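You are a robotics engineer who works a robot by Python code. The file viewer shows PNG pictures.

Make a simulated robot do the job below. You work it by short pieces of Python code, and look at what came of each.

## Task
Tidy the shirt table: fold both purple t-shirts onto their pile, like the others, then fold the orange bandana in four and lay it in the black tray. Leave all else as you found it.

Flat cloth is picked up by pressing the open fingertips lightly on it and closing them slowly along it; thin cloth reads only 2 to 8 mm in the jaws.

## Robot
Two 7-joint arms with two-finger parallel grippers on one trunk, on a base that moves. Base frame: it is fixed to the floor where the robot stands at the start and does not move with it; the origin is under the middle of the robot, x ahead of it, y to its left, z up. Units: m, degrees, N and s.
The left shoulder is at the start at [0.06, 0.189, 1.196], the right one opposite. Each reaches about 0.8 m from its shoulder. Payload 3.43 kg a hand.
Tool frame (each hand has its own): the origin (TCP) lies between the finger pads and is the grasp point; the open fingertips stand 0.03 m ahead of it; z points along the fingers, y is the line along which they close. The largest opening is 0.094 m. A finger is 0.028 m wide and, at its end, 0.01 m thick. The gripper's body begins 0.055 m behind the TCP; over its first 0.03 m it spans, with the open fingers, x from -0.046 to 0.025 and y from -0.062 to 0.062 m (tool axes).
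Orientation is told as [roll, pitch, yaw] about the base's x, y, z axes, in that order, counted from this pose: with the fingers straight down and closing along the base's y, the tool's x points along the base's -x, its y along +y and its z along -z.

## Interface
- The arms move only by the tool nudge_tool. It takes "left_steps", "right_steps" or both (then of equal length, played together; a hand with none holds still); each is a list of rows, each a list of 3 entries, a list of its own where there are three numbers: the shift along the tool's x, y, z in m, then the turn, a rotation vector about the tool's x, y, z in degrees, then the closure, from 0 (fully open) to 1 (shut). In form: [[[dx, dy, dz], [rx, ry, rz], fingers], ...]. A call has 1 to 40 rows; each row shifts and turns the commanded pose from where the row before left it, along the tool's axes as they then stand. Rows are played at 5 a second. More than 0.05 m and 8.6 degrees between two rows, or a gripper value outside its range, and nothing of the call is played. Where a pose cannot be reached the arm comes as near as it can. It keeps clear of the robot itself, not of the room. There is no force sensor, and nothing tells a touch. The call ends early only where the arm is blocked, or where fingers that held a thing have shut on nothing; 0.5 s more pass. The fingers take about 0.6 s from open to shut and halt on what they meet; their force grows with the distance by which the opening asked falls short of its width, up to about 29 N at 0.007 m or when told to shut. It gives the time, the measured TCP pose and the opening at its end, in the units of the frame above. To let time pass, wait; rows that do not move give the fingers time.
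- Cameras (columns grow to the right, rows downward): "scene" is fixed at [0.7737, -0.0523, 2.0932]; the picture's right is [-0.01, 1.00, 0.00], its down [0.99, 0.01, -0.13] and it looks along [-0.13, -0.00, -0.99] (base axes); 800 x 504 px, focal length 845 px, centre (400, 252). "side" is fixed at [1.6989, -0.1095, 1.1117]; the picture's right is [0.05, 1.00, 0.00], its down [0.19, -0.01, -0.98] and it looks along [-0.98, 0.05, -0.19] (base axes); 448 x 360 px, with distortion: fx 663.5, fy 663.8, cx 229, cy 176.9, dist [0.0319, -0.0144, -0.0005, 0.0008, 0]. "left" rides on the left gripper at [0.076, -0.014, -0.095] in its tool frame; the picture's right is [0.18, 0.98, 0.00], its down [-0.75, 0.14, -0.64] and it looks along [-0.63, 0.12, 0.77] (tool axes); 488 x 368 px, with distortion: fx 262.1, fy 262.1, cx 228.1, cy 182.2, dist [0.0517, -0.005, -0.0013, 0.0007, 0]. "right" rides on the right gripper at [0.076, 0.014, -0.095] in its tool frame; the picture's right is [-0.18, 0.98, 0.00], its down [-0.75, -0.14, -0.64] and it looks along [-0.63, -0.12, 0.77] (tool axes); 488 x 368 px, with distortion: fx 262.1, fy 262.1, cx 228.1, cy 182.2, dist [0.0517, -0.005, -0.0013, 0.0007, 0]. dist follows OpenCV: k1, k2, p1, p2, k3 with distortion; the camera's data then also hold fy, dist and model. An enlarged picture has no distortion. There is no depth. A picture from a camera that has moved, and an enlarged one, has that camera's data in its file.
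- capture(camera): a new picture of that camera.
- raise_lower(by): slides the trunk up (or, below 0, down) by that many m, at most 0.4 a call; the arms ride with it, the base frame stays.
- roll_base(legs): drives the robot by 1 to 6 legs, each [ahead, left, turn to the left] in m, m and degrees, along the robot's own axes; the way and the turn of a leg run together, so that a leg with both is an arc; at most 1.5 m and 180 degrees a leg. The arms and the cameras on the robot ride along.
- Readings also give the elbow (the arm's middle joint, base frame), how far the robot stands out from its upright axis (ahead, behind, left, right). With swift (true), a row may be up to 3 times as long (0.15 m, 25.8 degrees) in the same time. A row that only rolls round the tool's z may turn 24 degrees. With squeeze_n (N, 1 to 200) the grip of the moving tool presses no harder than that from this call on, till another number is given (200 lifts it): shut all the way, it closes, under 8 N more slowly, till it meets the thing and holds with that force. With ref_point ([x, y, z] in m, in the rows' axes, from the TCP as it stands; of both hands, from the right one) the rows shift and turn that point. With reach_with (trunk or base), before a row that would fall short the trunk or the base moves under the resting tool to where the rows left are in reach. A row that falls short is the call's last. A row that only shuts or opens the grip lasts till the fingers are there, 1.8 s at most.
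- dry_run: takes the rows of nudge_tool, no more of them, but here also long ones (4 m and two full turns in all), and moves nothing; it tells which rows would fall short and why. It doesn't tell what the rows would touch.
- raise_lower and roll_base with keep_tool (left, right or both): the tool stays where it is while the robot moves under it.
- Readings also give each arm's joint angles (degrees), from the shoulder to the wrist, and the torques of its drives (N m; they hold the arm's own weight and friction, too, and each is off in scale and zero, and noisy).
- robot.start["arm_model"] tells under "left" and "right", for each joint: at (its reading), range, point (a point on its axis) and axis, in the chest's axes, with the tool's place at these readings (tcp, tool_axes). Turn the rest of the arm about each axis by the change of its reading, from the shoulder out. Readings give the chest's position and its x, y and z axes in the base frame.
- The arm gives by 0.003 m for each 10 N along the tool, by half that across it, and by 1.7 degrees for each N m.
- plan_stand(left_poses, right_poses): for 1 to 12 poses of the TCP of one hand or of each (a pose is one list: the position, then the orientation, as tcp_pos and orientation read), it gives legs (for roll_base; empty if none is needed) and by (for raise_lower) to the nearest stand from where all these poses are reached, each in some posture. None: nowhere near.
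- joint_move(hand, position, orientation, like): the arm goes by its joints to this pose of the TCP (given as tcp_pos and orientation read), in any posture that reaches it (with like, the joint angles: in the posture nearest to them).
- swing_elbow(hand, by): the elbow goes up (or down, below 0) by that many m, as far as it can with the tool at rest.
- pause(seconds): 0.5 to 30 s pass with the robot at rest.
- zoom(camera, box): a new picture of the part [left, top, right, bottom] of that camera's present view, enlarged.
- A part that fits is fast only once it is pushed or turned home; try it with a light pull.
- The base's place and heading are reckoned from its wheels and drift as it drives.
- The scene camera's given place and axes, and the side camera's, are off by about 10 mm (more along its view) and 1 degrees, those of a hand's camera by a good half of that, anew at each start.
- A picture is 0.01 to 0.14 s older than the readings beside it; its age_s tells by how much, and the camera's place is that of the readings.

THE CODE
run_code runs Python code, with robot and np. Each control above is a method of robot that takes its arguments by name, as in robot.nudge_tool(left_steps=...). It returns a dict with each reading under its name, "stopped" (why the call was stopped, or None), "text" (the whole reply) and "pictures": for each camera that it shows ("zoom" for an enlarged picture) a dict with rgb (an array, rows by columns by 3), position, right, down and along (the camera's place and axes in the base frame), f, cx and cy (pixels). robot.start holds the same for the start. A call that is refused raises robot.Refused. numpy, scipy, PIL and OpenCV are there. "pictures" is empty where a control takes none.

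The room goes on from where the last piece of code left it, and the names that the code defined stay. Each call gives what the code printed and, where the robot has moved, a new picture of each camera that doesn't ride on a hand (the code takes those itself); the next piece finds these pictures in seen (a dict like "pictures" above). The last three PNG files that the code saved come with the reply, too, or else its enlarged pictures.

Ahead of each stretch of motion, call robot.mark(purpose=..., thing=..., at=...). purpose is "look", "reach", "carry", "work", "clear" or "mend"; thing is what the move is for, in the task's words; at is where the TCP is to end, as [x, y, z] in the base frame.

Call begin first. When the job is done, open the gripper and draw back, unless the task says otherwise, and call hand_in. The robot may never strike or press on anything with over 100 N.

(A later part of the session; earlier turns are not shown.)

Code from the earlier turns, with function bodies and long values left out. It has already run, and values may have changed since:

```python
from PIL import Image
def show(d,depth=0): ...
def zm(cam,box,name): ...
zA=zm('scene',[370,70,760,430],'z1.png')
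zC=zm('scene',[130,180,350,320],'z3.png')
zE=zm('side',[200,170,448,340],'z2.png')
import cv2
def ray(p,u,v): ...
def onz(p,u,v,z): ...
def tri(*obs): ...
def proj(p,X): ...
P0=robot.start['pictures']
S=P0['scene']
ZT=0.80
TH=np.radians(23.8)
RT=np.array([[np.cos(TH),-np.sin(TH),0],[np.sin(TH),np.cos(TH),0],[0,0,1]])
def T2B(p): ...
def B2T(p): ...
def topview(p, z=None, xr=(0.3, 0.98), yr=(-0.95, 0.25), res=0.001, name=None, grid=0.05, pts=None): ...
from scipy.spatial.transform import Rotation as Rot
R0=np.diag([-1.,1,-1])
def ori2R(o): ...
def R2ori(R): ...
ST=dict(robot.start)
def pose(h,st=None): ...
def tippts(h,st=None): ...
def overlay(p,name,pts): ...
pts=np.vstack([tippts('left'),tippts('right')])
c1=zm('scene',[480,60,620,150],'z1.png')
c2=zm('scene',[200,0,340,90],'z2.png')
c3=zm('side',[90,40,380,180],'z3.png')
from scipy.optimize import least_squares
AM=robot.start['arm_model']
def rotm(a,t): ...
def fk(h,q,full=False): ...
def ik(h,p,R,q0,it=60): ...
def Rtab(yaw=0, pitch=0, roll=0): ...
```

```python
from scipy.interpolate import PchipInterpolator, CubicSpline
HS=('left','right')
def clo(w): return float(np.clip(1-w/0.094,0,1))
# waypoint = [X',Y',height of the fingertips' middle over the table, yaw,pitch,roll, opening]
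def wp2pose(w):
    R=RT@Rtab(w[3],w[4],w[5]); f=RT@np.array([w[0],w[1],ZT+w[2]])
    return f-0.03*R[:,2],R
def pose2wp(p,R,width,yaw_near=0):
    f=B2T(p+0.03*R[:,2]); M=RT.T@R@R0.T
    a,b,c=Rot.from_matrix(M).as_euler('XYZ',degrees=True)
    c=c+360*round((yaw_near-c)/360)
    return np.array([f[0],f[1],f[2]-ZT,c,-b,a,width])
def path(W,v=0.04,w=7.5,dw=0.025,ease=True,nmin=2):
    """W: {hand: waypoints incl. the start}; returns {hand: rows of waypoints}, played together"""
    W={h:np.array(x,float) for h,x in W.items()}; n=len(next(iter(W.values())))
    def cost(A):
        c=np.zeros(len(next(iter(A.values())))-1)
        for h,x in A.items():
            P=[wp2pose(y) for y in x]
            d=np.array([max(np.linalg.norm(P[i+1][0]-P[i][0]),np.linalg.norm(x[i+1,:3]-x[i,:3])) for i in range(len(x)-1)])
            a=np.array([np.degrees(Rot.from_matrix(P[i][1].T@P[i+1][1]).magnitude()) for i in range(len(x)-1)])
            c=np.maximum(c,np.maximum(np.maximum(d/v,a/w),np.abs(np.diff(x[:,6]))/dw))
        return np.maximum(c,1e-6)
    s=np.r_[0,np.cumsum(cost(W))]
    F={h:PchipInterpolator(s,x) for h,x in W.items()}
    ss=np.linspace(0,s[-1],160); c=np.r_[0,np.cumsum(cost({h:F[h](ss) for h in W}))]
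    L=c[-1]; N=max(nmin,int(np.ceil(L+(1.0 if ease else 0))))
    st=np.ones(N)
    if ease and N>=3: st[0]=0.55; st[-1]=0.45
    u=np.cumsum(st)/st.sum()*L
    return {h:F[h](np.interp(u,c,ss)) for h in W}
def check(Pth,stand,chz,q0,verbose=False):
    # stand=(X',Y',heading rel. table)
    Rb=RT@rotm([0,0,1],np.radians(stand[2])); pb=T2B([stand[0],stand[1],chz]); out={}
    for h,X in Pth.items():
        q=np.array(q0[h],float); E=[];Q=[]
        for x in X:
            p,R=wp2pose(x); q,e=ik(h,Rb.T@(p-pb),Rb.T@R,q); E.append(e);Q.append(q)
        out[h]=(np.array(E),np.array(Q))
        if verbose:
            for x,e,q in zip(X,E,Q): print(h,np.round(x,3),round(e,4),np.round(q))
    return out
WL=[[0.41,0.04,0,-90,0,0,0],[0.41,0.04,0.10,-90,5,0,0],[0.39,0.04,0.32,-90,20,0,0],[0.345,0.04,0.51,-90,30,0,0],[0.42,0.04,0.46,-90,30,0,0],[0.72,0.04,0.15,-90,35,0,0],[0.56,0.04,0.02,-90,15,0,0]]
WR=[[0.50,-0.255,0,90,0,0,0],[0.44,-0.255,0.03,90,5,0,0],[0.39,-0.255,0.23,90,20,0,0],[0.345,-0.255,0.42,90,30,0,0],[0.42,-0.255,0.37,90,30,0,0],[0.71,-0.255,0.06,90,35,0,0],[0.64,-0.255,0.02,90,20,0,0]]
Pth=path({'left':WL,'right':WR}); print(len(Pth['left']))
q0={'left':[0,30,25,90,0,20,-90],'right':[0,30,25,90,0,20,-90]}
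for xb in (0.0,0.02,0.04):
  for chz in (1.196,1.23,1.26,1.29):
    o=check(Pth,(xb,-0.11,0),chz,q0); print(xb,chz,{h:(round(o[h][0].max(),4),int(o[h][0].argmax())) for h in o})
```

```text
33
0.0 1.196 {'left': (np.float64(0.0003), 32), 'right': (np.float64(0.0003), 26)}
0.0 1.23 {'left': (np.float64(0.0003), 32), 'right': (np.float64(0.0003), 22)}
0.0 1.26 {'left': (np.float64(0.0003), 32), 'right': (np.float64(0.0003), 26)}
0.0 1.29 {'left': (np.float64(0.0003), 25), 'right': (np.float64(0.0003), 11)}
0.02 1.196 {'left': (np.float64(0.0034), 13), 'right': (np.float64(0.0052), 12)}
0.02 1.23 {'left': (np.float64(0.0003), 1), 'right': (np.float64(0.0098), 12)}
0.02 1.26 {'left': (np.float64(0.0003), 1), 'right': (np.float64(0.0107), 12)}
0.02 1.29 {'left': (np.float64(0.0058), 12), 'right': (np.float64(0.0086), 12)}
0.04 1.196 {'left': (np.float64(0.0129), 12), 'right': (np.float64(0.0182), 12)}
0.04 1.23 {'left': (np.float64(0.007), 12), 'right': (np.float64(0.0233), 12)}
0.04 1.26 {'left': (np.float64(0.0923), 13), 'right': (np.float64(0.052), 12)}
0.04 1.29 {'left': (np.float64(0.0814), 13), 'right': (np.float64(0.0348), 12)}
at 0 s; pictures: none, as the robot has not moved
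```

```python
LOG=[]
def upd(r):
    global ST
    ST={**ST,**{k:v for k,v in r.items() if k not in('pictures',)}}
    LOG.append({k:v for k,v in r.items() if k not in('pictures','text')})
    if r.get('stopped'): print('STOPPED:',r['stopped'])
    return r
def basepose():
    x,y,h=ST['robot x, y, heading']; p=B2T([x,y,0]); return p[0],p[1],h-np.degrees(TH)
def leg_to(X,Y,hd=0):
    x,y,h=ST['robot x, y, heading']; t=T2B([X,Y,0]); th=np.radians(hd)+TH-np.radians(h)
    d=rotm([0,0,1],-np.radians(h))@(t-np.array([x,y,0]))
    V=np.eye(2) if abs(th)<1e-4 else np.array([[np.sin(th),-(1-np.cos(th))],[1-np.cos(th),np.sin(th)]])/th
    a=np.linalg.solve(V,d[:2]); return [float(a[0]),float(a[1]),float(np.degrees(th))]
YAW={'left':0,'right':0}
def now(h):
    p,R=pose(h); w=pose2wp(p,R,ST[h+'_width'],YAW[h]); return w
def state():
    print('t',ST['time'],'base',np.round(basepose(),3),'chest z',ST['chest position'][2])
    for h in HS: print(h,np.round(now(h),4),'q',ST[h+'_joint angles'],'tau',ST[h+'_joint torques'])
PICS=[]
def cap(cam,name=None,scale=1):
    p=robot.capture(camera=cam)['pictures'][cam]; p['cam']=cam; p['st']=dict(ST); PICS.append(p)
    if name:
        im=Image.fromarray(p['rgb']); im.resize((int(im.width*scale),int(im.height*scale)),Image.LANCZOS).save(name)
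    return p
for c in ('left','right','scene','side'): cap(c)
robot.mark(purpose='reach',thing='flat purple t-shirt',at=[float(v) for v in T2B([0.41,0.04,0.83])])
lg=leg_to(0.0,-0.11); print(lg)
r=upd(robot.roll_base(legs=[lg])); print(r['text']); state()
pl=cap('left','z1.png',2); pr=cap('right','z2.png',2); S1=cap('scene'); topview(S1,name='z3.png',xr=(0.2,0.98),pts=[now('left'),now('right')])
```

```text
[0.02422539696681972, -0.1126158766758568, 23.8]
time: 1.8
left_tcp_pos: [0.4089, 0.1928, 0.9635]
left_orientation: [0.0, 0.7, 24.1]
left_width: 0.094
left_joint angles: [-9.1, 33.5, 22.0, 95.9, 0.1, 29.3, 9.0]
left_joint torques: [-1.73, -18.43, -12.77, -4.86, -0.04, 0.17, -0.01]
left_elbow: [0.2551, 0.151, 1.39]
right_tcp_pos: [0.448, -0.1865, 0.9783]
right_orientation: [0.2, 0.5, 24.0]
right_width: 0.094
right_joint angles: [10.0, 17.8, 25.3, 123.7, 0.6, 13.6, -10.5]
right_joint torques: [-0.35, -11.94, -10.16, -2.05, -0.06, 0.13, -0.08]
right_elbow: [0.3561, -0.2109, 1.439]
trunk travel left (down, up): [-0.768, 0.222]
robot x, y, heading: [0.0465, -0.1087, 23.7]
stands out: [0.5, 0.26, 0.27, 0.3]
chest position: [0.0489, -0.1058, 1.1959]
chest axes: [[0.913, 0.408, -0.0013], [-0.408, 0.913, -0.0006], [0.001, 0.0011, 1.0]]
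t 1.8 base [-0.001 -0.118 -0.1  ] chest z 1.1959
left [ 0.4516  0.0114  0.1335  0.3    -0.7    -0.0037  0.094 ] q [-9.1, 33.5, 22.0, 95.9, 0.1, 29.3, 9.0] tau [-1.73, -18.43, -12.77, -4.86, -0.04, 0.17, -0.01]
right [ 0.3344 -0.3513  0.1483  0.1983 -0.5007  0.1983  0.094 ] q [10.0, 17.8, 25.3, 123.7, 0.6, 13.6, -10.5] tau [-0.35, -11.94, -10.16, -2.05, -0.06, 0.13, -0.08]
at 2 s; pictures: scene, side, z1.png, z2.png, z3.png
```

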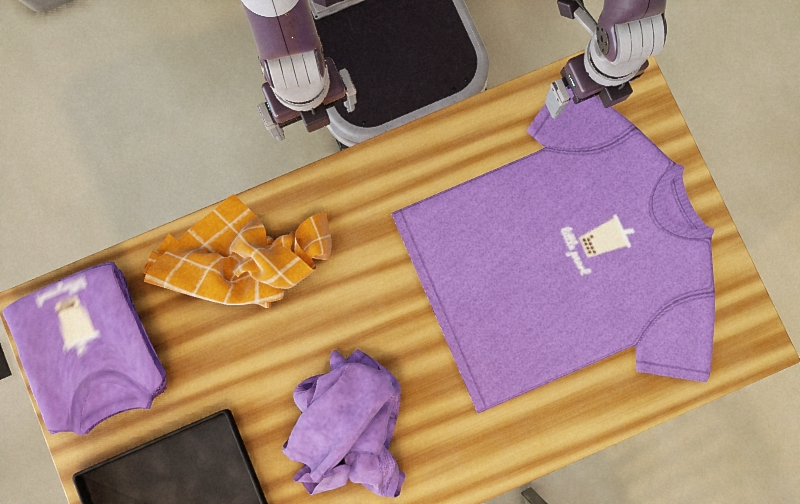

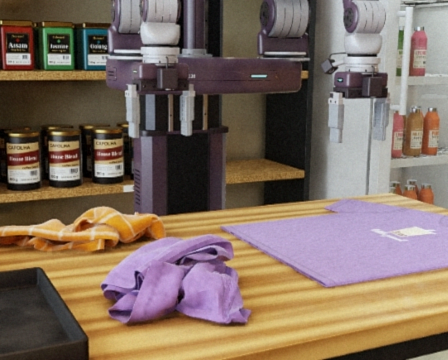

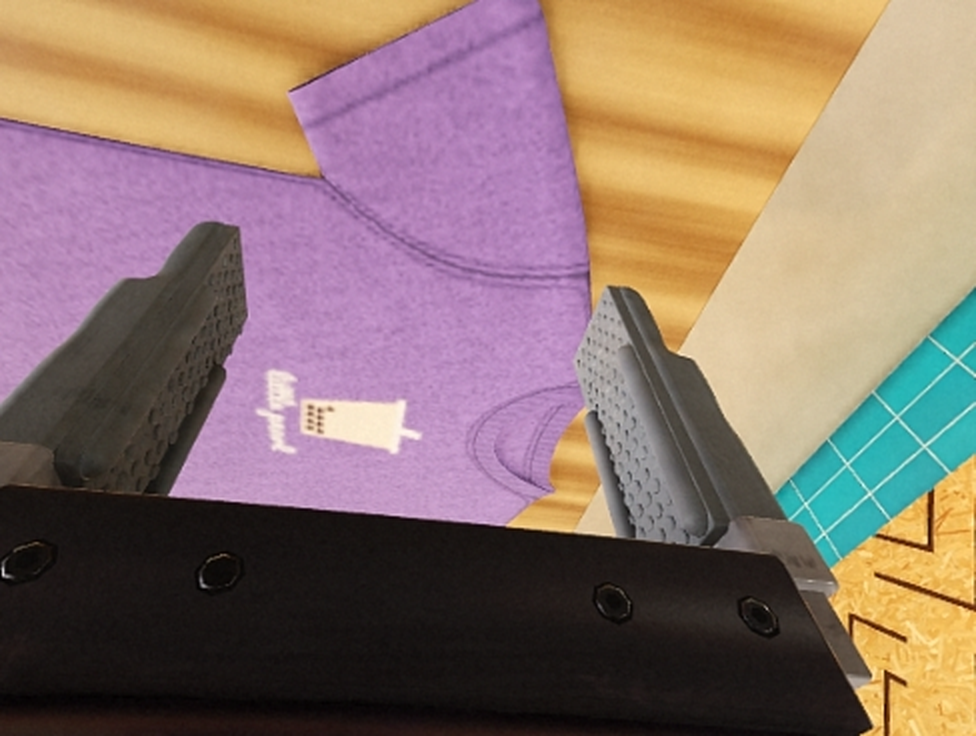

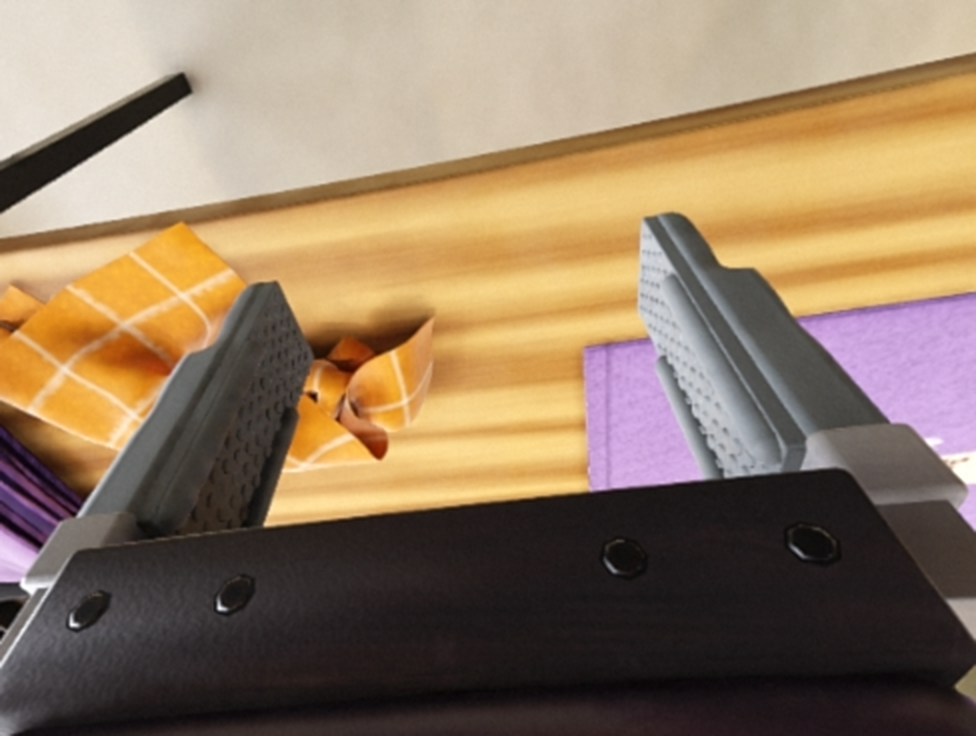

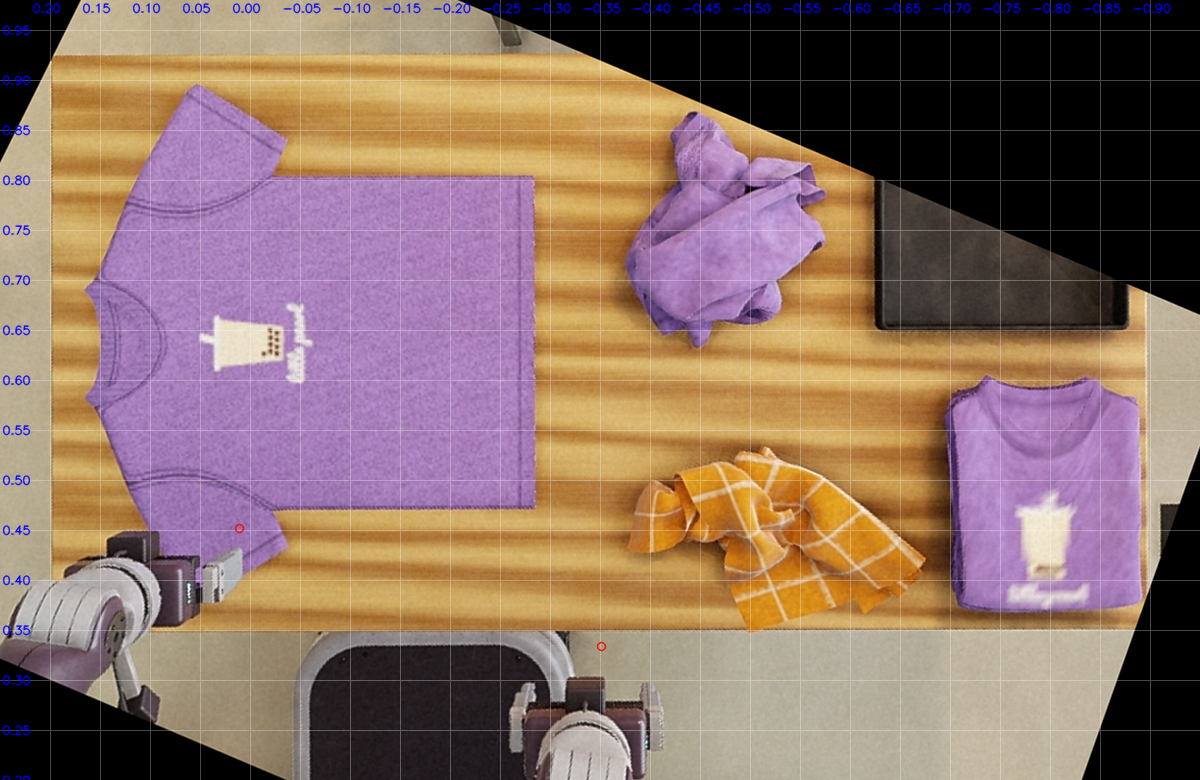

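```python
CMD={h:now(h) for h in HS}
def rows_of(h,X,start=None):
    p0,R0_=wp2pose(CMD[h] if start is None else start); rows=[]
    for x in X:
        p,R=wp2pose(x)
        rows.append([[float(v) for v in R0_.T@(p-p0)],[float(v) for v in np.degrees(Rot.from_matrix(R0_.T@R).as_rotvec())],clo(x[6])]); p0,R0_=p,R
    return rows
def dry(Pth):
    r=robot.dry_run(**{h+'_steps':rows_of(h,X) for h,X in Pth.items()}); print('DRY:',r['text']); return r
def play(Pth,**kw):
    n=len(next(iter(Pth.values())))
    for a in range(0,n,40):
        r=upd(robot.nudge_tool(**{h+'_steps':rows_of(h,X[a:a+40]) for h,X in Pth.items()},**kw))
        for h,X in Pth.items():
            CMD[h]=np.array(X[a:a+40][-1],float); YAW[h]=CMD[h][3]
        if r.get('stopped'):
            print(r['text'][:600]); return r
    for h in Pth: print(h,'cmd',np.round(CMD[h],4),'err mm',np.round((now(h)-CMD[h])[:3]*1000,1),'deg',np.round((now(h)-CMD[h])[3:6],1),'w',ST[h+'_width'],'tau',ST[h+'_joint torques'][:4])
    return r
def mk(L=None,R=None,**kw):
    W={}
    if L is not None: W['left']=[CMD['left']]+[np.array(x,float) for x in L]
    if R is not None: W['right']=[CMD['right']]+[np.array(x,float) for x in R]
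    return path(W,**kw)
def mark(purpose,thing,w): robot.mark(purpose=purpose,thing=thing,at=[float(v) for v in wp2pose(w)[0]])
Pth=mk(L=[[0.417,0.04,0.04,-90,0,0,0.042]],R=[[0.504,-0.262,0.04,90,0,0,0.038]],w=8.3)
print(len(Pth['left'])); dry(Pth)
mark('reach','flat purple t-shirt',Pth['left'][-1])
r=play(Pth); print(r['text']); print(list(r['pictures']))
pl=cap('left','z1.png',2); pr=cap('right','z2.png',2); S2=cap('scene'); sd2=cap('side')
```

```text
12
DRY: every row is in reach
left cmd [  0.417   0.04    0.04  -90.      0.     -0.      0.042] err mm [-0.9 -0.2  0.9] deg [ 0.2 -0.3  0.1] w 0.041 tau [-0.99, -18.47, -11.09, -3.28]
right cmd [ 0.504 -0.262  0.04  90.     0.     0.     0.038] err mm [-0.  -0.5  0.4] deg [ 0.   0.1 -0. ] w 0.0371 tau [-0.9, -20.6, -13.05, -2.8]
time: 5.8
left_tcp_pos: [0.3648, 0.2043, 0.8709]
left_orientation: [-0.3, 0.1, -66.0]
left_width: 0.041
left_joint angles: [-5.4, 40.9, 30.5, 96.4, -0.3, 12.4, -84.4]
left_joint torques: [-0.99, -18.47, -11.09, -3.28, 0.07, -0.07, -0.03]
left_elbow: [0.2769, 0.174, 1.334]
right_tcp_pos: [0.567, -0.0368, 0.8704]
right_orientation: [-0.1, 0.0, 113.8]
right_width: 0.0371
right_joint angles: [-5.4, 54.7, 17.4, 81.6, 0.0, 26.1, -84.5]
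right_joint torques: [-0.9, -20.6, -13.05, -2.8, -0.04, 0.09, -0.13]
right_elbow: [0.4331, -0.1119, 1.3038]
left joints allow a turn about the tool's z of: [80.0, -250.0]
right joints allow a turn about the tool's z of: [250.0, -80.0]
trunk travel left (down, up): [-0.768, 0.222]
robot x, y, heading: [0.0464, -0.1086, 23.6]
stands out: [0.55, 0.26, 0.27, 0.26]
chest position: [0.0499, -0.1062, 1.1957]
chest axes: [[0.9132, 0.4075, -0.0021], [-0.4075, 0.9132, 0.0001], [0.002, 0.0008, 1.0]]
[]
at 6 s; pictures: scene, side, z1.png, z2.png
```

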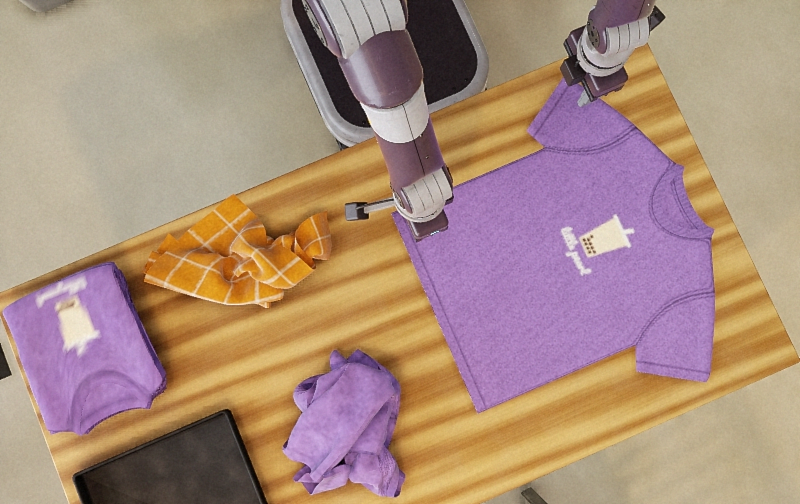

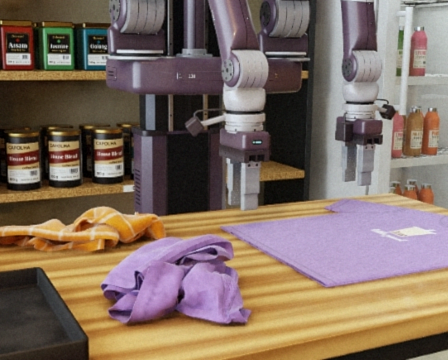

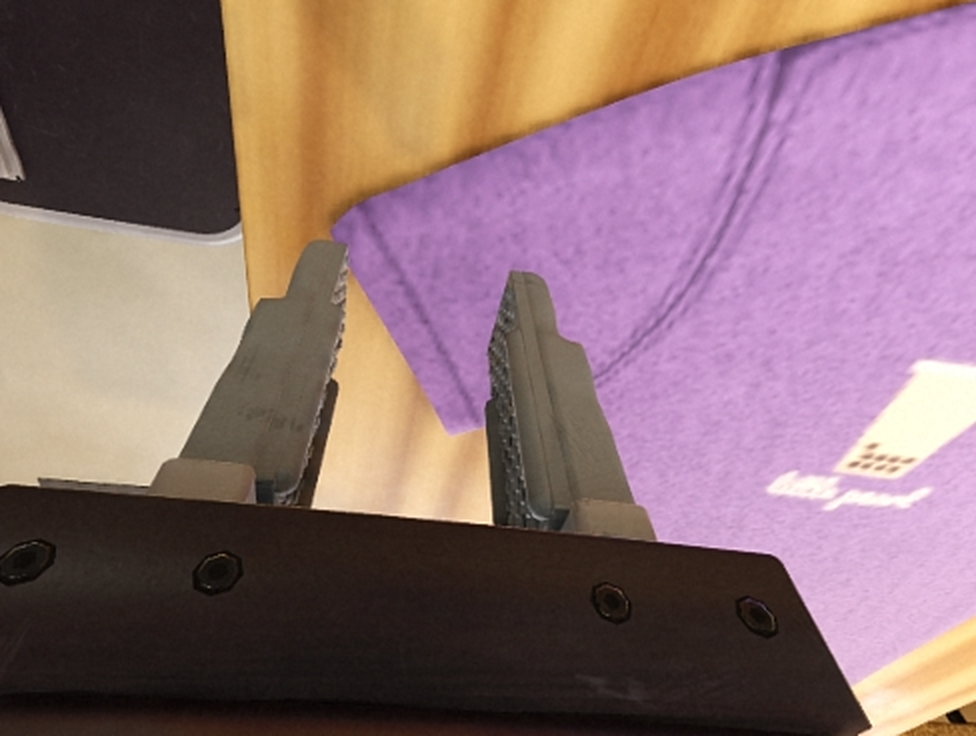

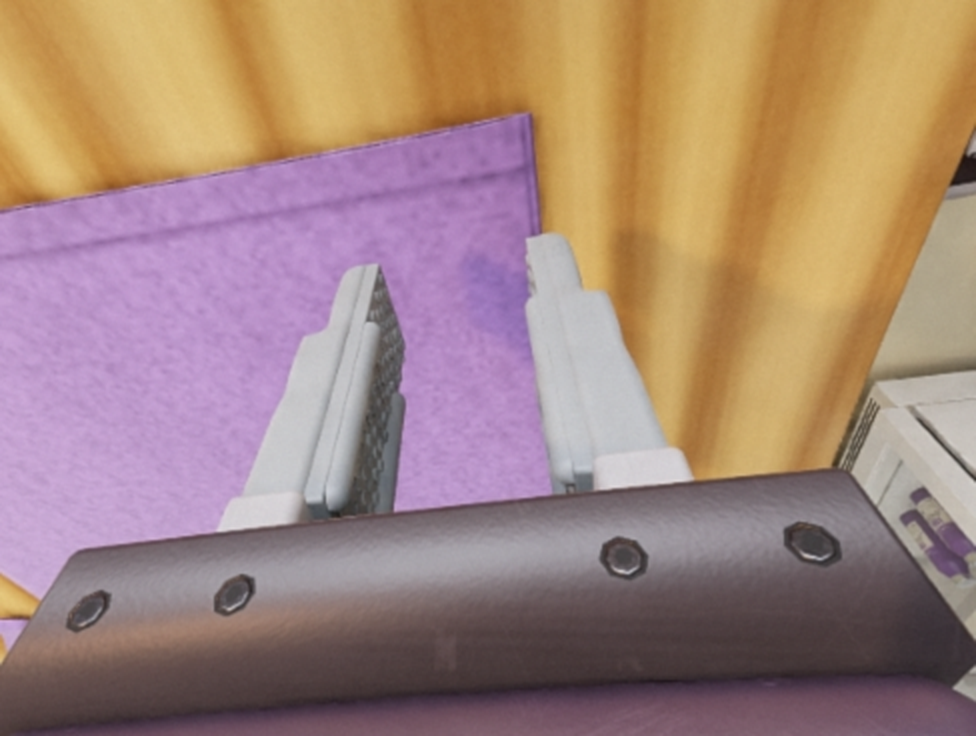

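```python
LP=[p for p in PICS if p['cam']=='left']; RP=[p for p in PICS if p['cam']=='right']
def h2(p,u,v): return (p,(u+0.5)/2-0.5,(v+0.5)/2-0.5)
for n,obs in dict(under=[h2(LP[1],289,92),h2(LP[2],447,434)],under0=[h2(LP[0],461,81),h2(LP[1],289,92),h2(LP[2],447,434)],seam=[h2(LP[1],589,270),h2(LP[2],780,50)],seam0=[h2(LP[0],835,126),h2(LP[1],589,270),h2(LP[2],780,50)],cup=[h2(LP[1],302,399),h2(LP[2],836,472)],lid=[h2(LP[1],402,400),h2(LP[2],915,363)],hem=[h2(RP[1],584,347),h2(RP[2],531,113)]).items():
    X,e=tri(*obs); print(n,B2T(X),np.round(e,4))
def tips_T(h):
    p,R=pose(h); w=ST[h+'_width']/2
    return [B2T(p+R@np.array([sx*0.012,sy*ww,0.03])) for sy in(-1,1) for sx in (-1,1) for ww in (w,w+0.01)]
a=topview(LP[2],xr=(0.33,0.68),yr=(-0.12,0.2),res=0.0005,name='z1.png',pts=tips_T('left'),z=0.803)
b=topview(RP[2],xr=(0.33,0.68),yr=(-0.4,-0.1),res=0.0005,name='z2.png',pts=tips_T('right'),z=0.803)
# fingertips in the hand cameras: told against seen
for h,P in (('left',LP),('right',RP)):
    for p in P[1:]:
        pp,R=pose(h,p['st']); w=p['st'][h+'_width']/2
        print(h,w,(proj(p,[pp+R@np.array([sx,sy*w,0.03]) for sx in (0.014,0.008) for sy in (-1,1)])*2+0.5).round(0).tolist())
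```

```text
under [ 0.4379 -0.0626  0.8014] [0.0075 0.0075]
under0 [ 0.4383 -0.0602  0.8044] [0.0026 0.0067 0.0085]
seam [0.5088 0.1035 0.7798] [0.0053 0.0053]
seam0 [0.5033 0.1032 0.7914] [0.0032 0.0061 0.0061]
cup [ 0.636  -0.061   0.7914] [0.0044 0.0044]
lid [0.6293 0.0065 0.7857] [0.0047 0.0047]
hem [ 0.4777 -0.2934  0.8061] [0.0001 0.0001]
left 0.047 [[278.0, 211.0], [636.0, 273.0], [279.0, 234.0], [627.0, 292.0]]
left 0.0205 [[387.0, 234.0], [542.0, 260.0], [385.0, 255.0], [535.0, 279.0]]
right 0.047 [[275.0, 270.0], [631.0, 208.0], [284.0, 288.0], [630.0, 230.0]]
right 0.01855 [[381.0, 252.0], [520.0, 228.0], [387.0, 272.0], [523.0, 249.0]]
at 6 s; pictures: z1.png, z2.png
```

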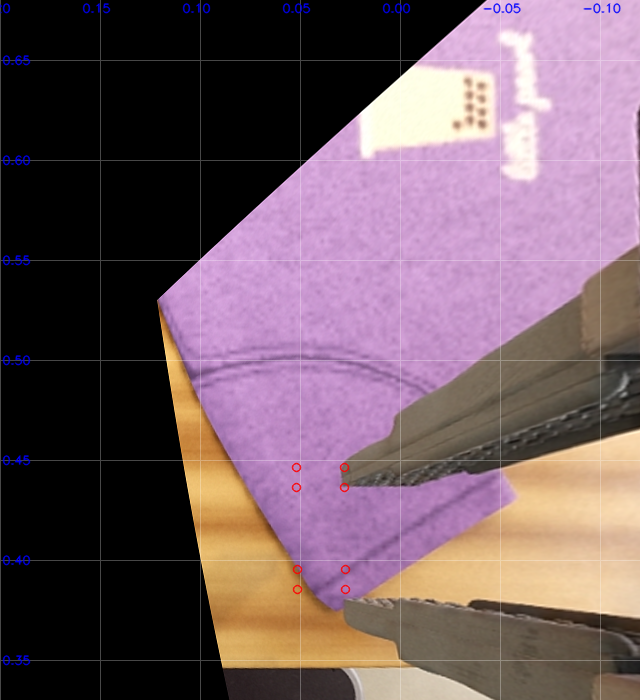

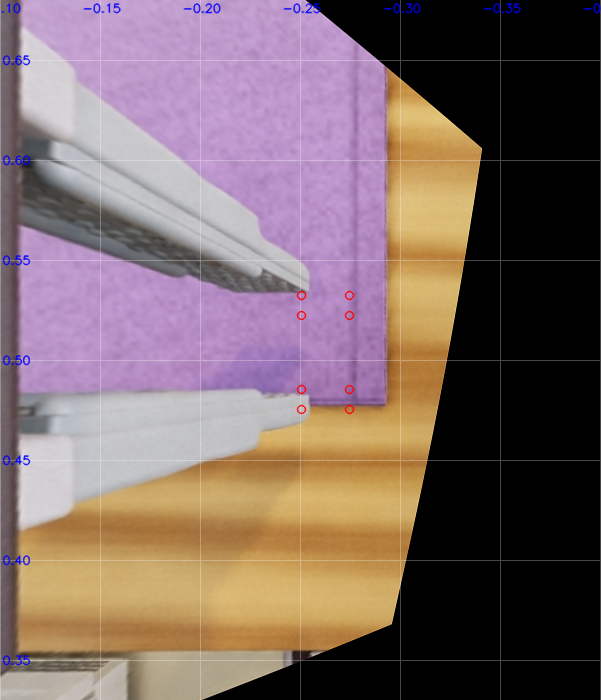

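```python
zl=zm('left',[140,70,300,190],'z1.png'); zr=zm('right',[150,40,310,160],'z2.png')
zs=zm('side',[205,160,395,260],'z3.png')
for p,c in ((zl,'left'),(zr,'right'),(zs,'side')): p['cam']=c; p['st']=dict(ST)
```

```text
at 6 s; pictures: z1.png, z2.png, z3.png
```

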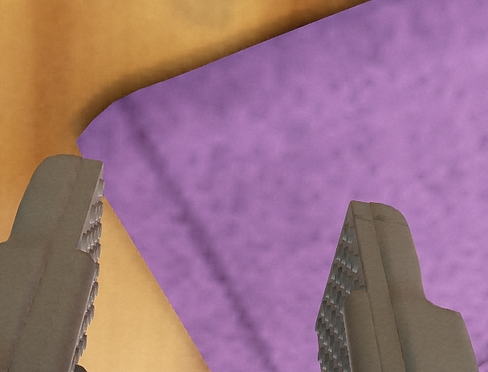

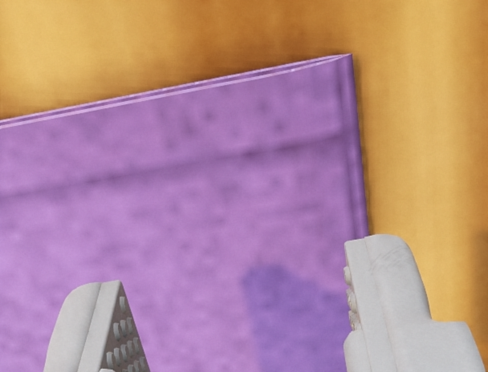

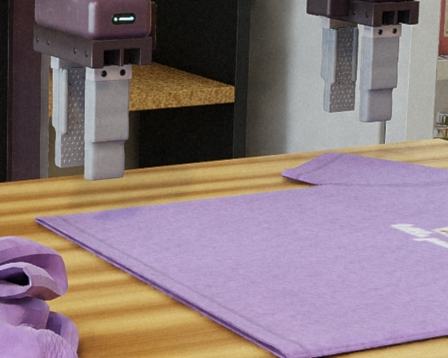

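```python
zsl=zm('scene',[520,50,660,160],'z1.png'); zsr=zm('scene',[370,170,480,260],'z2.png'); zsh=zm('scene',[540,150,730,290],'z3.png')
for p in (zsl,zsr,zsh): p['cam']='scene'; p['st']=dict(ST)
```

```text
at 6 s; pictures: z1.png, z2.png, z3.png
```

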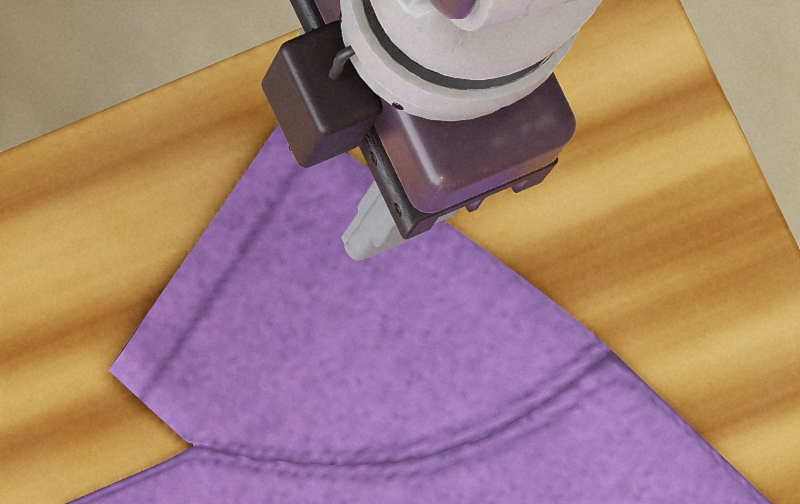

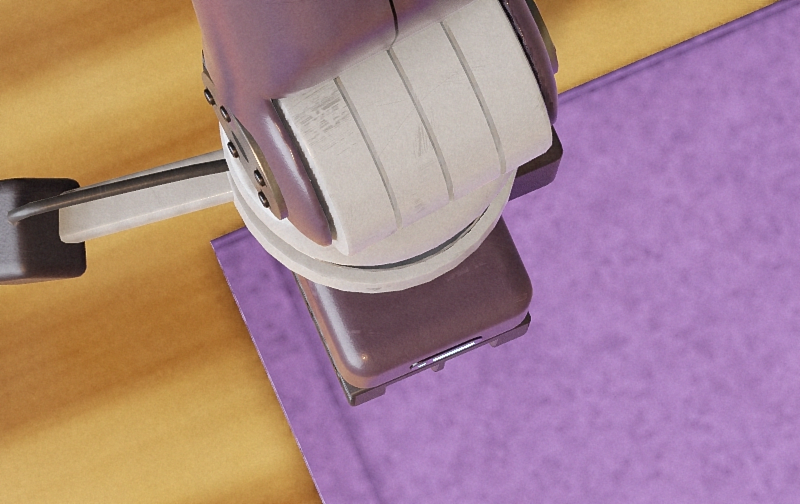

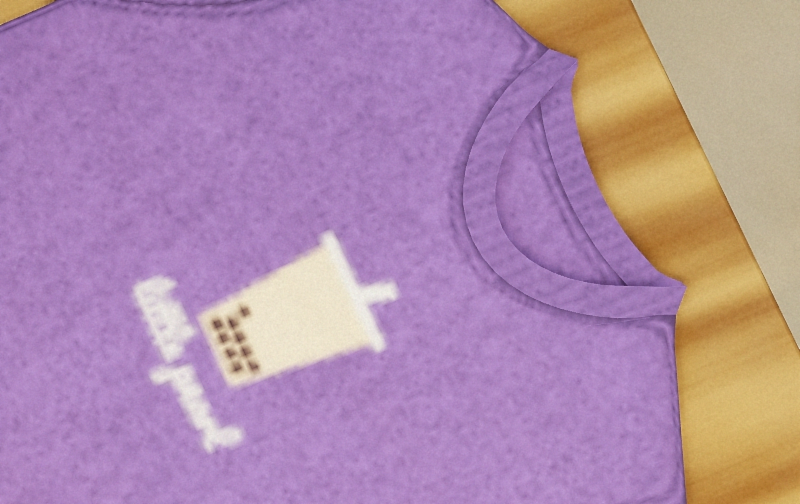

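```python
for p,c in ((zA,'scene'),(zC,'scene'),(zE,'side'),(c1,'scene'),(c2,'scene'),(c3,'side'),(S,'scene')): p['cam']=c
st0=dict(robot.start)
F={'hemN':[(zA,229,201),(zsr,211,241),(zE,37,129),(zs,36,219),h2(LP[0],29,272),h2(RP[1],584,347),h2(RP[2],531,113),(zr,351,54)],
'hemF':[(zA,351,479),(zE,230,237)],
'under':[(zsl,110,370),(zE,225,93),(zs,282,174),h2(LP[0],461,81),h2(LP[1],289,92),h2(LP[2],447,434)],
'pit':[(zsl,191,444),(zs,315,184),h2(LP[0],506,152),h2(LP[1],325,178)],
'seam':[(zsl,611,351),h2(LP[0],835,126),h2(LP[1],589,270),h2(LP[2],781,50)],
'cupN':[(zsh,197,317),h2(LP[1],302,399),h2(LP[2],836,472),h2(LP[0],533,386)],
'lidN':[(zsh,328,231),h2(LP[1],402,400),h2(LP[2],915,363)],
'neckN':[(zsh,577,60),h2(LP[0],884,270)],
'neckF':[(zsh,685,286),h2(LP[0],838,408),h2(LP[1],554,490)],
'cuff':[h2(LP[2],332,226),(zl,78,143)],
'tcorner':[(S,640,28),(zE,352,67)],
'band':[(zC,378,50),h2(RP[1],183,222)]}
TIP=[('left',-1,h2(LP[1],239,226)),('left',1,h2(LP[1],609,287)),('left',-1,(zl,103,162)),('left',1,(zl,351,201)),
('right',-1,h2(RP[1],275,282)),('right',1,h2(RP[1],644,217)),('right',-1,(zr,119,281)),('right',1,(zr,345,242))]
st2=dict(ST)
EXT=[('left',st0,[-0.013,-0.047,0.03],(c1,133,415)),('left',st0,[-0.013,0.047,0.03],(c1,510,421)),('right',st0,[-0.013,-0.047,0.03],(c2,246,254)),('right',st0,[-0.013,0.047,0.03],(c2,624,260)),
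('left',st0,[-0.013,-0.052,0.03],(c3,321,233)),('left',st0,[-0.013,0.052,0.03],(c3,407,233)),('right',st0,[-0.013,0.052,0.03],(c3,112,209)),
('right',st2,[0,-0.0245,0.03],(zs,103,178)),('left',st2,[0,0.0265,0.03],(zs,375,121)),('left',st2,[0,-0.0205,0.03],(zs,340,112))]
CN=['scene','side','left','right']
def corr(p,cal):
    q=dict(p); B=np.array([p['right'],p['down'],p['along']],float).T
    U,_,Vt=np.linalg.svd(B); B=U@Vt
    q['position']=np.array(p['position'])+B@cal[:3]; B=B@Rot.from_rotvec(cal[3:]).as_matrix()
    q['right'],q['down'],q['along']=B.T; return q
def moved(q,od):
    Rz=rotm([0,0,1],od[2]); q=dict(q); q['position']=Rz@q['position']+np.r_[od[:2],0]
    for k in('right','down','along'): q[k]=Rz@q[k]
    return q
def angres(q,u,v,X):
    o,d=ray(q,u,v); e=X-o; n=np.linalg.norm(e); e=e/n-d; return e,n
names=list(F)
def res(x,verbose=False):
    cal={c:x[6*i:6*i+6] for i,c in enumerate(CN)}; od=x[24:27]; zt=x[27]; sx,tz,dw_=x[28:31]; PT=x[31:].reshape(-1,3); r=[]
    for c in CN:
        s=(0.012,0.015) if c in('scene','side') else (0.005,0.009)
        r+=list(cal[c][:3]/s[0])+list(cal[c][3:]/s[1])
    r+=list(od/[0.004,0.004,0.008])+[(sx-0.013)/0.001,(tz-0.03)/0.001,dw_/0.001]
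    for n,X in zip(names,PT):
        r.append((X[2]-zt-(0 if n=='tcorner' else 0.003))/(0.01 if n=='band' else 0.0015))
        for p,u,v in F[n]:
            q=corr(p,cal[p['cam']])
            if p is LP[0]: q=moved(q,od)
            e,d=angres(q,u,v,X); r+=list(e*d/(0.0015 if p['cam'] in('scene','side') else 0.0012+0.004*d))
            if verbose: print(n,p['cam'],round(np.linalg.norm(e)*d*1000,1),end='; ')
    for h,sy,(p,u,v) in TIP:
        pp,R=pose(h,p['st']); X=pp+R@np.array([sx,sy*(p['st'][h+'_width']/2+dw_),tz]); e,d=angres(corr(p,cal[h]),u,v,X); r+=list(e*d/0.0005)
        if verbose: print('tip',h,round(np.linalg.norm(e)*d*1000,1),end='; ')
    for h,st,t,(p,u,v) in EXT:
        pp,R=pose(h,st); X=pp+R@np.array(t)
        if st is st0: X=rotm([0,0,1],od[2])@X+np.r_[od[:2],0]
        e,d=angres(corr(p,cal[p['cam']]),u,v,X); r+=list(e*d/0.004)
        if verbose: print('ext',h,p['cam'],np.round(B2T(e*d*1000),1),end='; ')
    return np.array(r)
x0=np.r_[np.zeros(27),0.8,0.013,0.03,0,np.concatenate([onz(*F[n][0],0.8) for n in names])]
sol=least_squares(res,x0,x_scale=0.005); x=sol.x; res(x,True); print()
cov=np.linalg.inv(sol.jac.T@sol.jac)
CAL={c:x[6*i:6*i+6] for i,c in enumerate(CN)}
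for c in CN: print(c,CAL[c][:3],np.degrees(CAL[c][3:]))
print('odo',x[24:27],'zt',x[27],'+-',np.sqrt(cov[27,27]),x[28:31])
for n,X in zip(names,x[31:].reshape(-1,3)): print(n,B2T(X))
```

```text
hemN scene 0.4; hemN scene 1.4; hemN side 0.5; hemN side 0.2; hemN left 0.6; hemN right 0.4; hemN right 0.9; hemN right 0.9; hemF scene 0.6; hemF side 0.7; under scene 0.7; under side 1.3; under side 0.7; under left 0.3; under left 1.5; under left 2.0; pit scene 2.0; pit side 2.8; pit left 0.5; pit left 1.8; seam scene 0.6; seam left 0.5; seam left 1.4; seam left 1.1; cupN scene 0.2; cupN left 0.7; cupN left 0.6; cupN left 1.0; lidN scene 0.5; lidN left 2.0; lidN left 0.8; neckN scene 0.3; neckN left 0.9; neckF scene 0.4; neckF left 0.1; neckF left 2.5; cuff left 1.0; cuff left 1.1; tcorner scene 2.3; tcorner side 2.5; band scene 0.1; band right 0.2; tip left 0.5; tip left 0.8; tip left 0.4; tip left 0.6; tip right 0.4; tip right 0.6; tip right 0.4; tip right 0.5; ext left scene [-0.2 -2.4 -0.5]; ext left scene [-0.3 -2.  -0.5]; ext right scene [-0.3 -0.2  0.1]; ext right scene [-0.6 -0.4  0.2]; ext left side [ 0.7  1.  -0.3]; ext left side [ 0.7  0.8 -0.4]; ext right side [ 0.6  1.6 -0. ]; ext right side [1.  1.9 0.1]; ext left side [-0.2 -0.3  0.2]; ext left side [0.6 1.2 1.2]; 
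scene [-0.0059  0.0037  0.0104] [-0.1843 -0.1481  0.2284]
side [0.0079 0.0014 0.0139] [ 0.0355 -0.8383 -0.4493]
left [ 0.0069 -0.003   0.0007] [-0.0686  0.6251  0.4022]
right [-0.0004 -0.0027  0.0024] [ 0.0818 -0.2149  0.0764]
odo [ 0.0003 -0.0016 -0.0043] zt 0.7975104790167464 +- 0.0015350909085562105 [0.0135 0.0297 0.0008]
hemN [ 0.4779 -0.2945  0.8008]
hemF [ 0.8062 -0.2925  0.8002]
under [ 0.4404 -0.0517  0.8025]
pit [ 0.4742 -0.0382  0.8008]
seam [0.501  0.108  0.8001]
cupN [ 0.6257 -0.0469  0.8005]
lidN [0.6141 0.0191 0.8006]
neckN [0.5884 0.1495 0.8004]
neckF [0.695  0.149  0.8001]
cuff [0.384  0.0361 0.8005]
tcorner [0.3598 0.1854 0.7964]
band [ 0.3532 -0.5069  0.7986]
at 6 s; pictures: none, as the robot has not moved
```

```python
for h in HS: CMD[h][2]+=ZT-0.7975
ZT=0.7975
def fix(p,cam):
    q=corr(p,CAL[cam]); q['cam']=cam; q['st']=dict(ST); return q
def cap(cam,name=None,scale=1):
    p=fix(robot.capture(camera=cam)['pictures'][cam],cam); PICS.append(p)
    if name:
        im=Image.fromarray(p['rgb']); im.resize((int(im.width*scale),int(im.height*scale)),Image.LANCZOS).save(name)
    return p
def zm(cam,box,name=None,scale=1):
    p=fix(robot.zoom(camera=cam,box=[int(b) for b in box])['pictures']['zoom'],cam)
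    if name:
        im=Image.fromarray(p['rgb']); im.resize((int(im.width*scale),int(im.height*scale)),Image.LANCZOS).save(name)
    return p
def side_by_side(ps,name,scale=1.6):
    ims=[Image.fromarray(p['rgb']) for p in ps]; H=max(i.height for i in ims)
    o=Image.new('RGB',(sum(i.width for i in ims),H)); x=0
    for i in ims: o.paste(i,(x,0)); x+=i.width
    o.resize((int(o.width*scale),int(o.height*scale)),Image.LANCZOS).save(name)
def hands(name='h.png',scale=1.6):
    ps=[cap('left'),cap('right')]; side_by_side(ps,name,scale); return ps
L=[[0.422,0.025,0.014,-90,0,0,0.042],[0.422,0.025,0.005,-90,0,0,0.042],[0.422,0.025,0.0,-90,0,0,0.042]]
R=[[0.509,-0.276,0.014,90,0,0,0.038],[0.509,-0.276,0.005,90,0,0,0.038],[0.509,-0.276,0.0,90,0,0,0.038]]
mark('reach','flat purple t-shirt',L[-1])
r=play({'left':np.array(L),'right':np.array(R)})
hands('z1.png'); zm('side',[205,160,395,260],'z2.png',2)
```

```text
left cmd [  0.422   0.025   0.    -90.      0.      0.      0.042] err mm [-1.4 -0.8  2.9] deg [ 0.1 -0.2  0.1] w 0.041 tau [-1.39, -16.64, -9.71, -2.53]
right cmd [ 0.509 -0.276  0.    90.     0.     0.     0.038] err mm [ 0.1 -0.4  4.5] deg [ 0.   0.3 -0.1] w 0.0371 tau [-2.1, -15.26, -9.09, -1.72]
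at 7 s; pictures: scene, side, z1.png, z2.png
```

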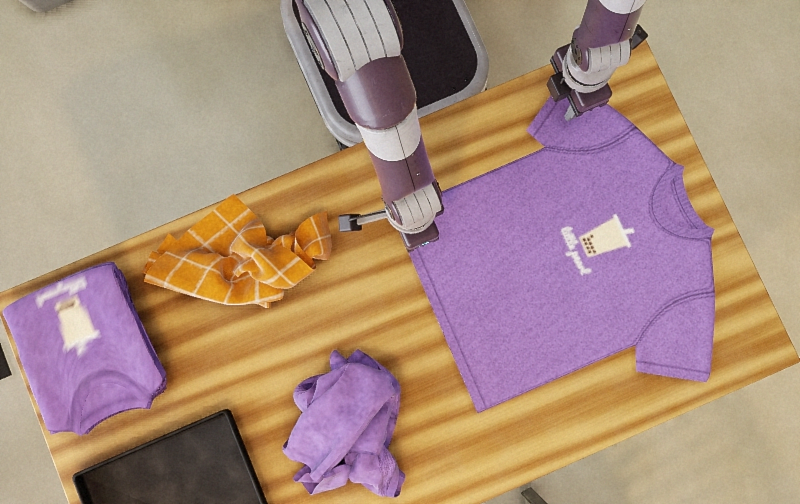

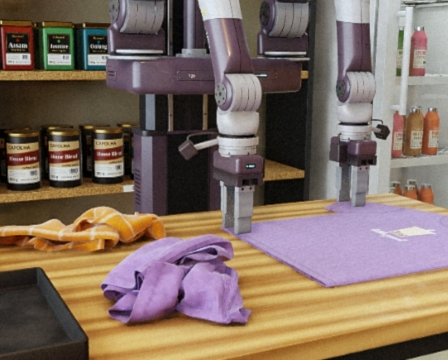

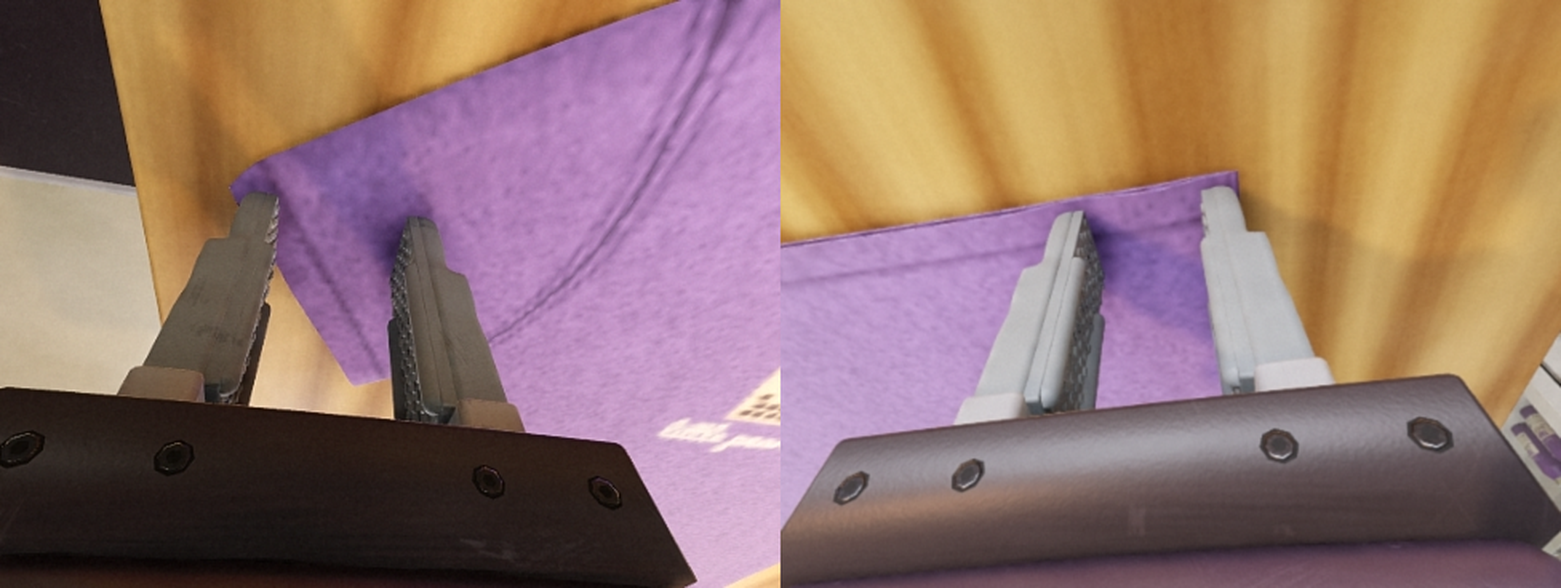

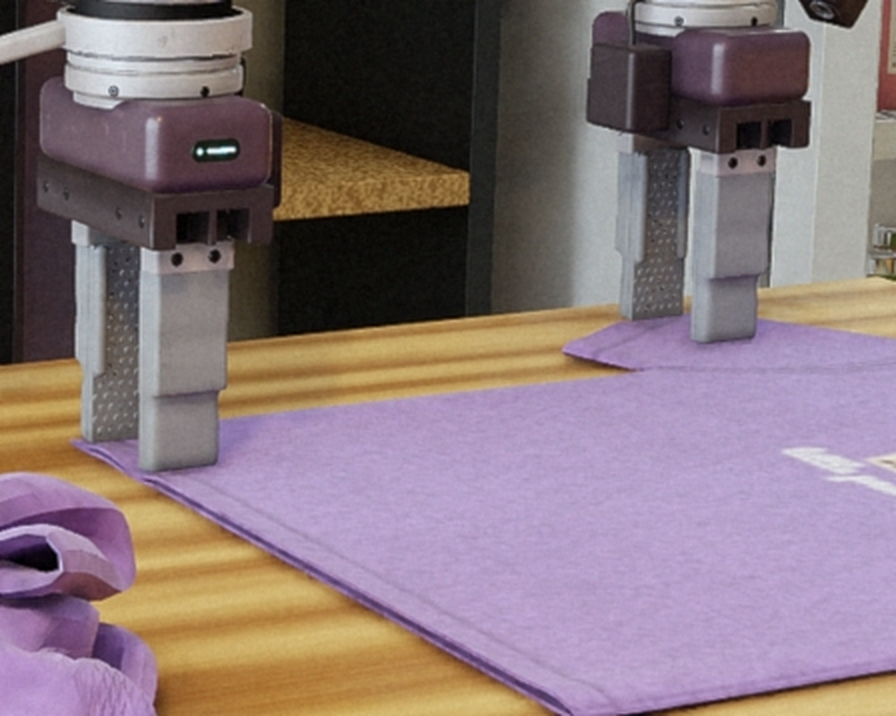

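```python
def pinch_rows(h,shift=(0,0,0),n=5,hold=1,w_end=0.0):
    a=CMD[h].copy(); X=[]
    for i in range(1,n+1):
        x=a.copy(); x[:3]+=np.array(shift)*i/n; x[6]=a[6]+(w_end-a[6])*i/n; X.append(x)
    return np.array(X+[X[-1]]*hold)
r=play({'left':pinch_rows('left',(0.012,0,0)),'right':pinch_rows('right',(0.012,0,0.0015))})
hands('z1.png'); zm('side',[205,160,395,260],'z2.png',2)
```

```text
left cmd [  0.434   0.025   0.    -90.      0.      0.      0.   ] err mm [-1.4 -0.4  2.8] deg [ 0.1  0.  -0.3] w 0.0043 tau [-1.05, -18.87, -10.36, -3.03]
right cmd [ 0.521  -0.276   0.0015 90.      0.      0.      0.    ] err mm [-1.  -0.1  3.2] deg [-0.2 -0.2 -0.1] w 0.004 tau [-0.43, -19.72, -11.12, -2.47]
at 8 s; pictures: scene, side, z1.png, z2.png
```

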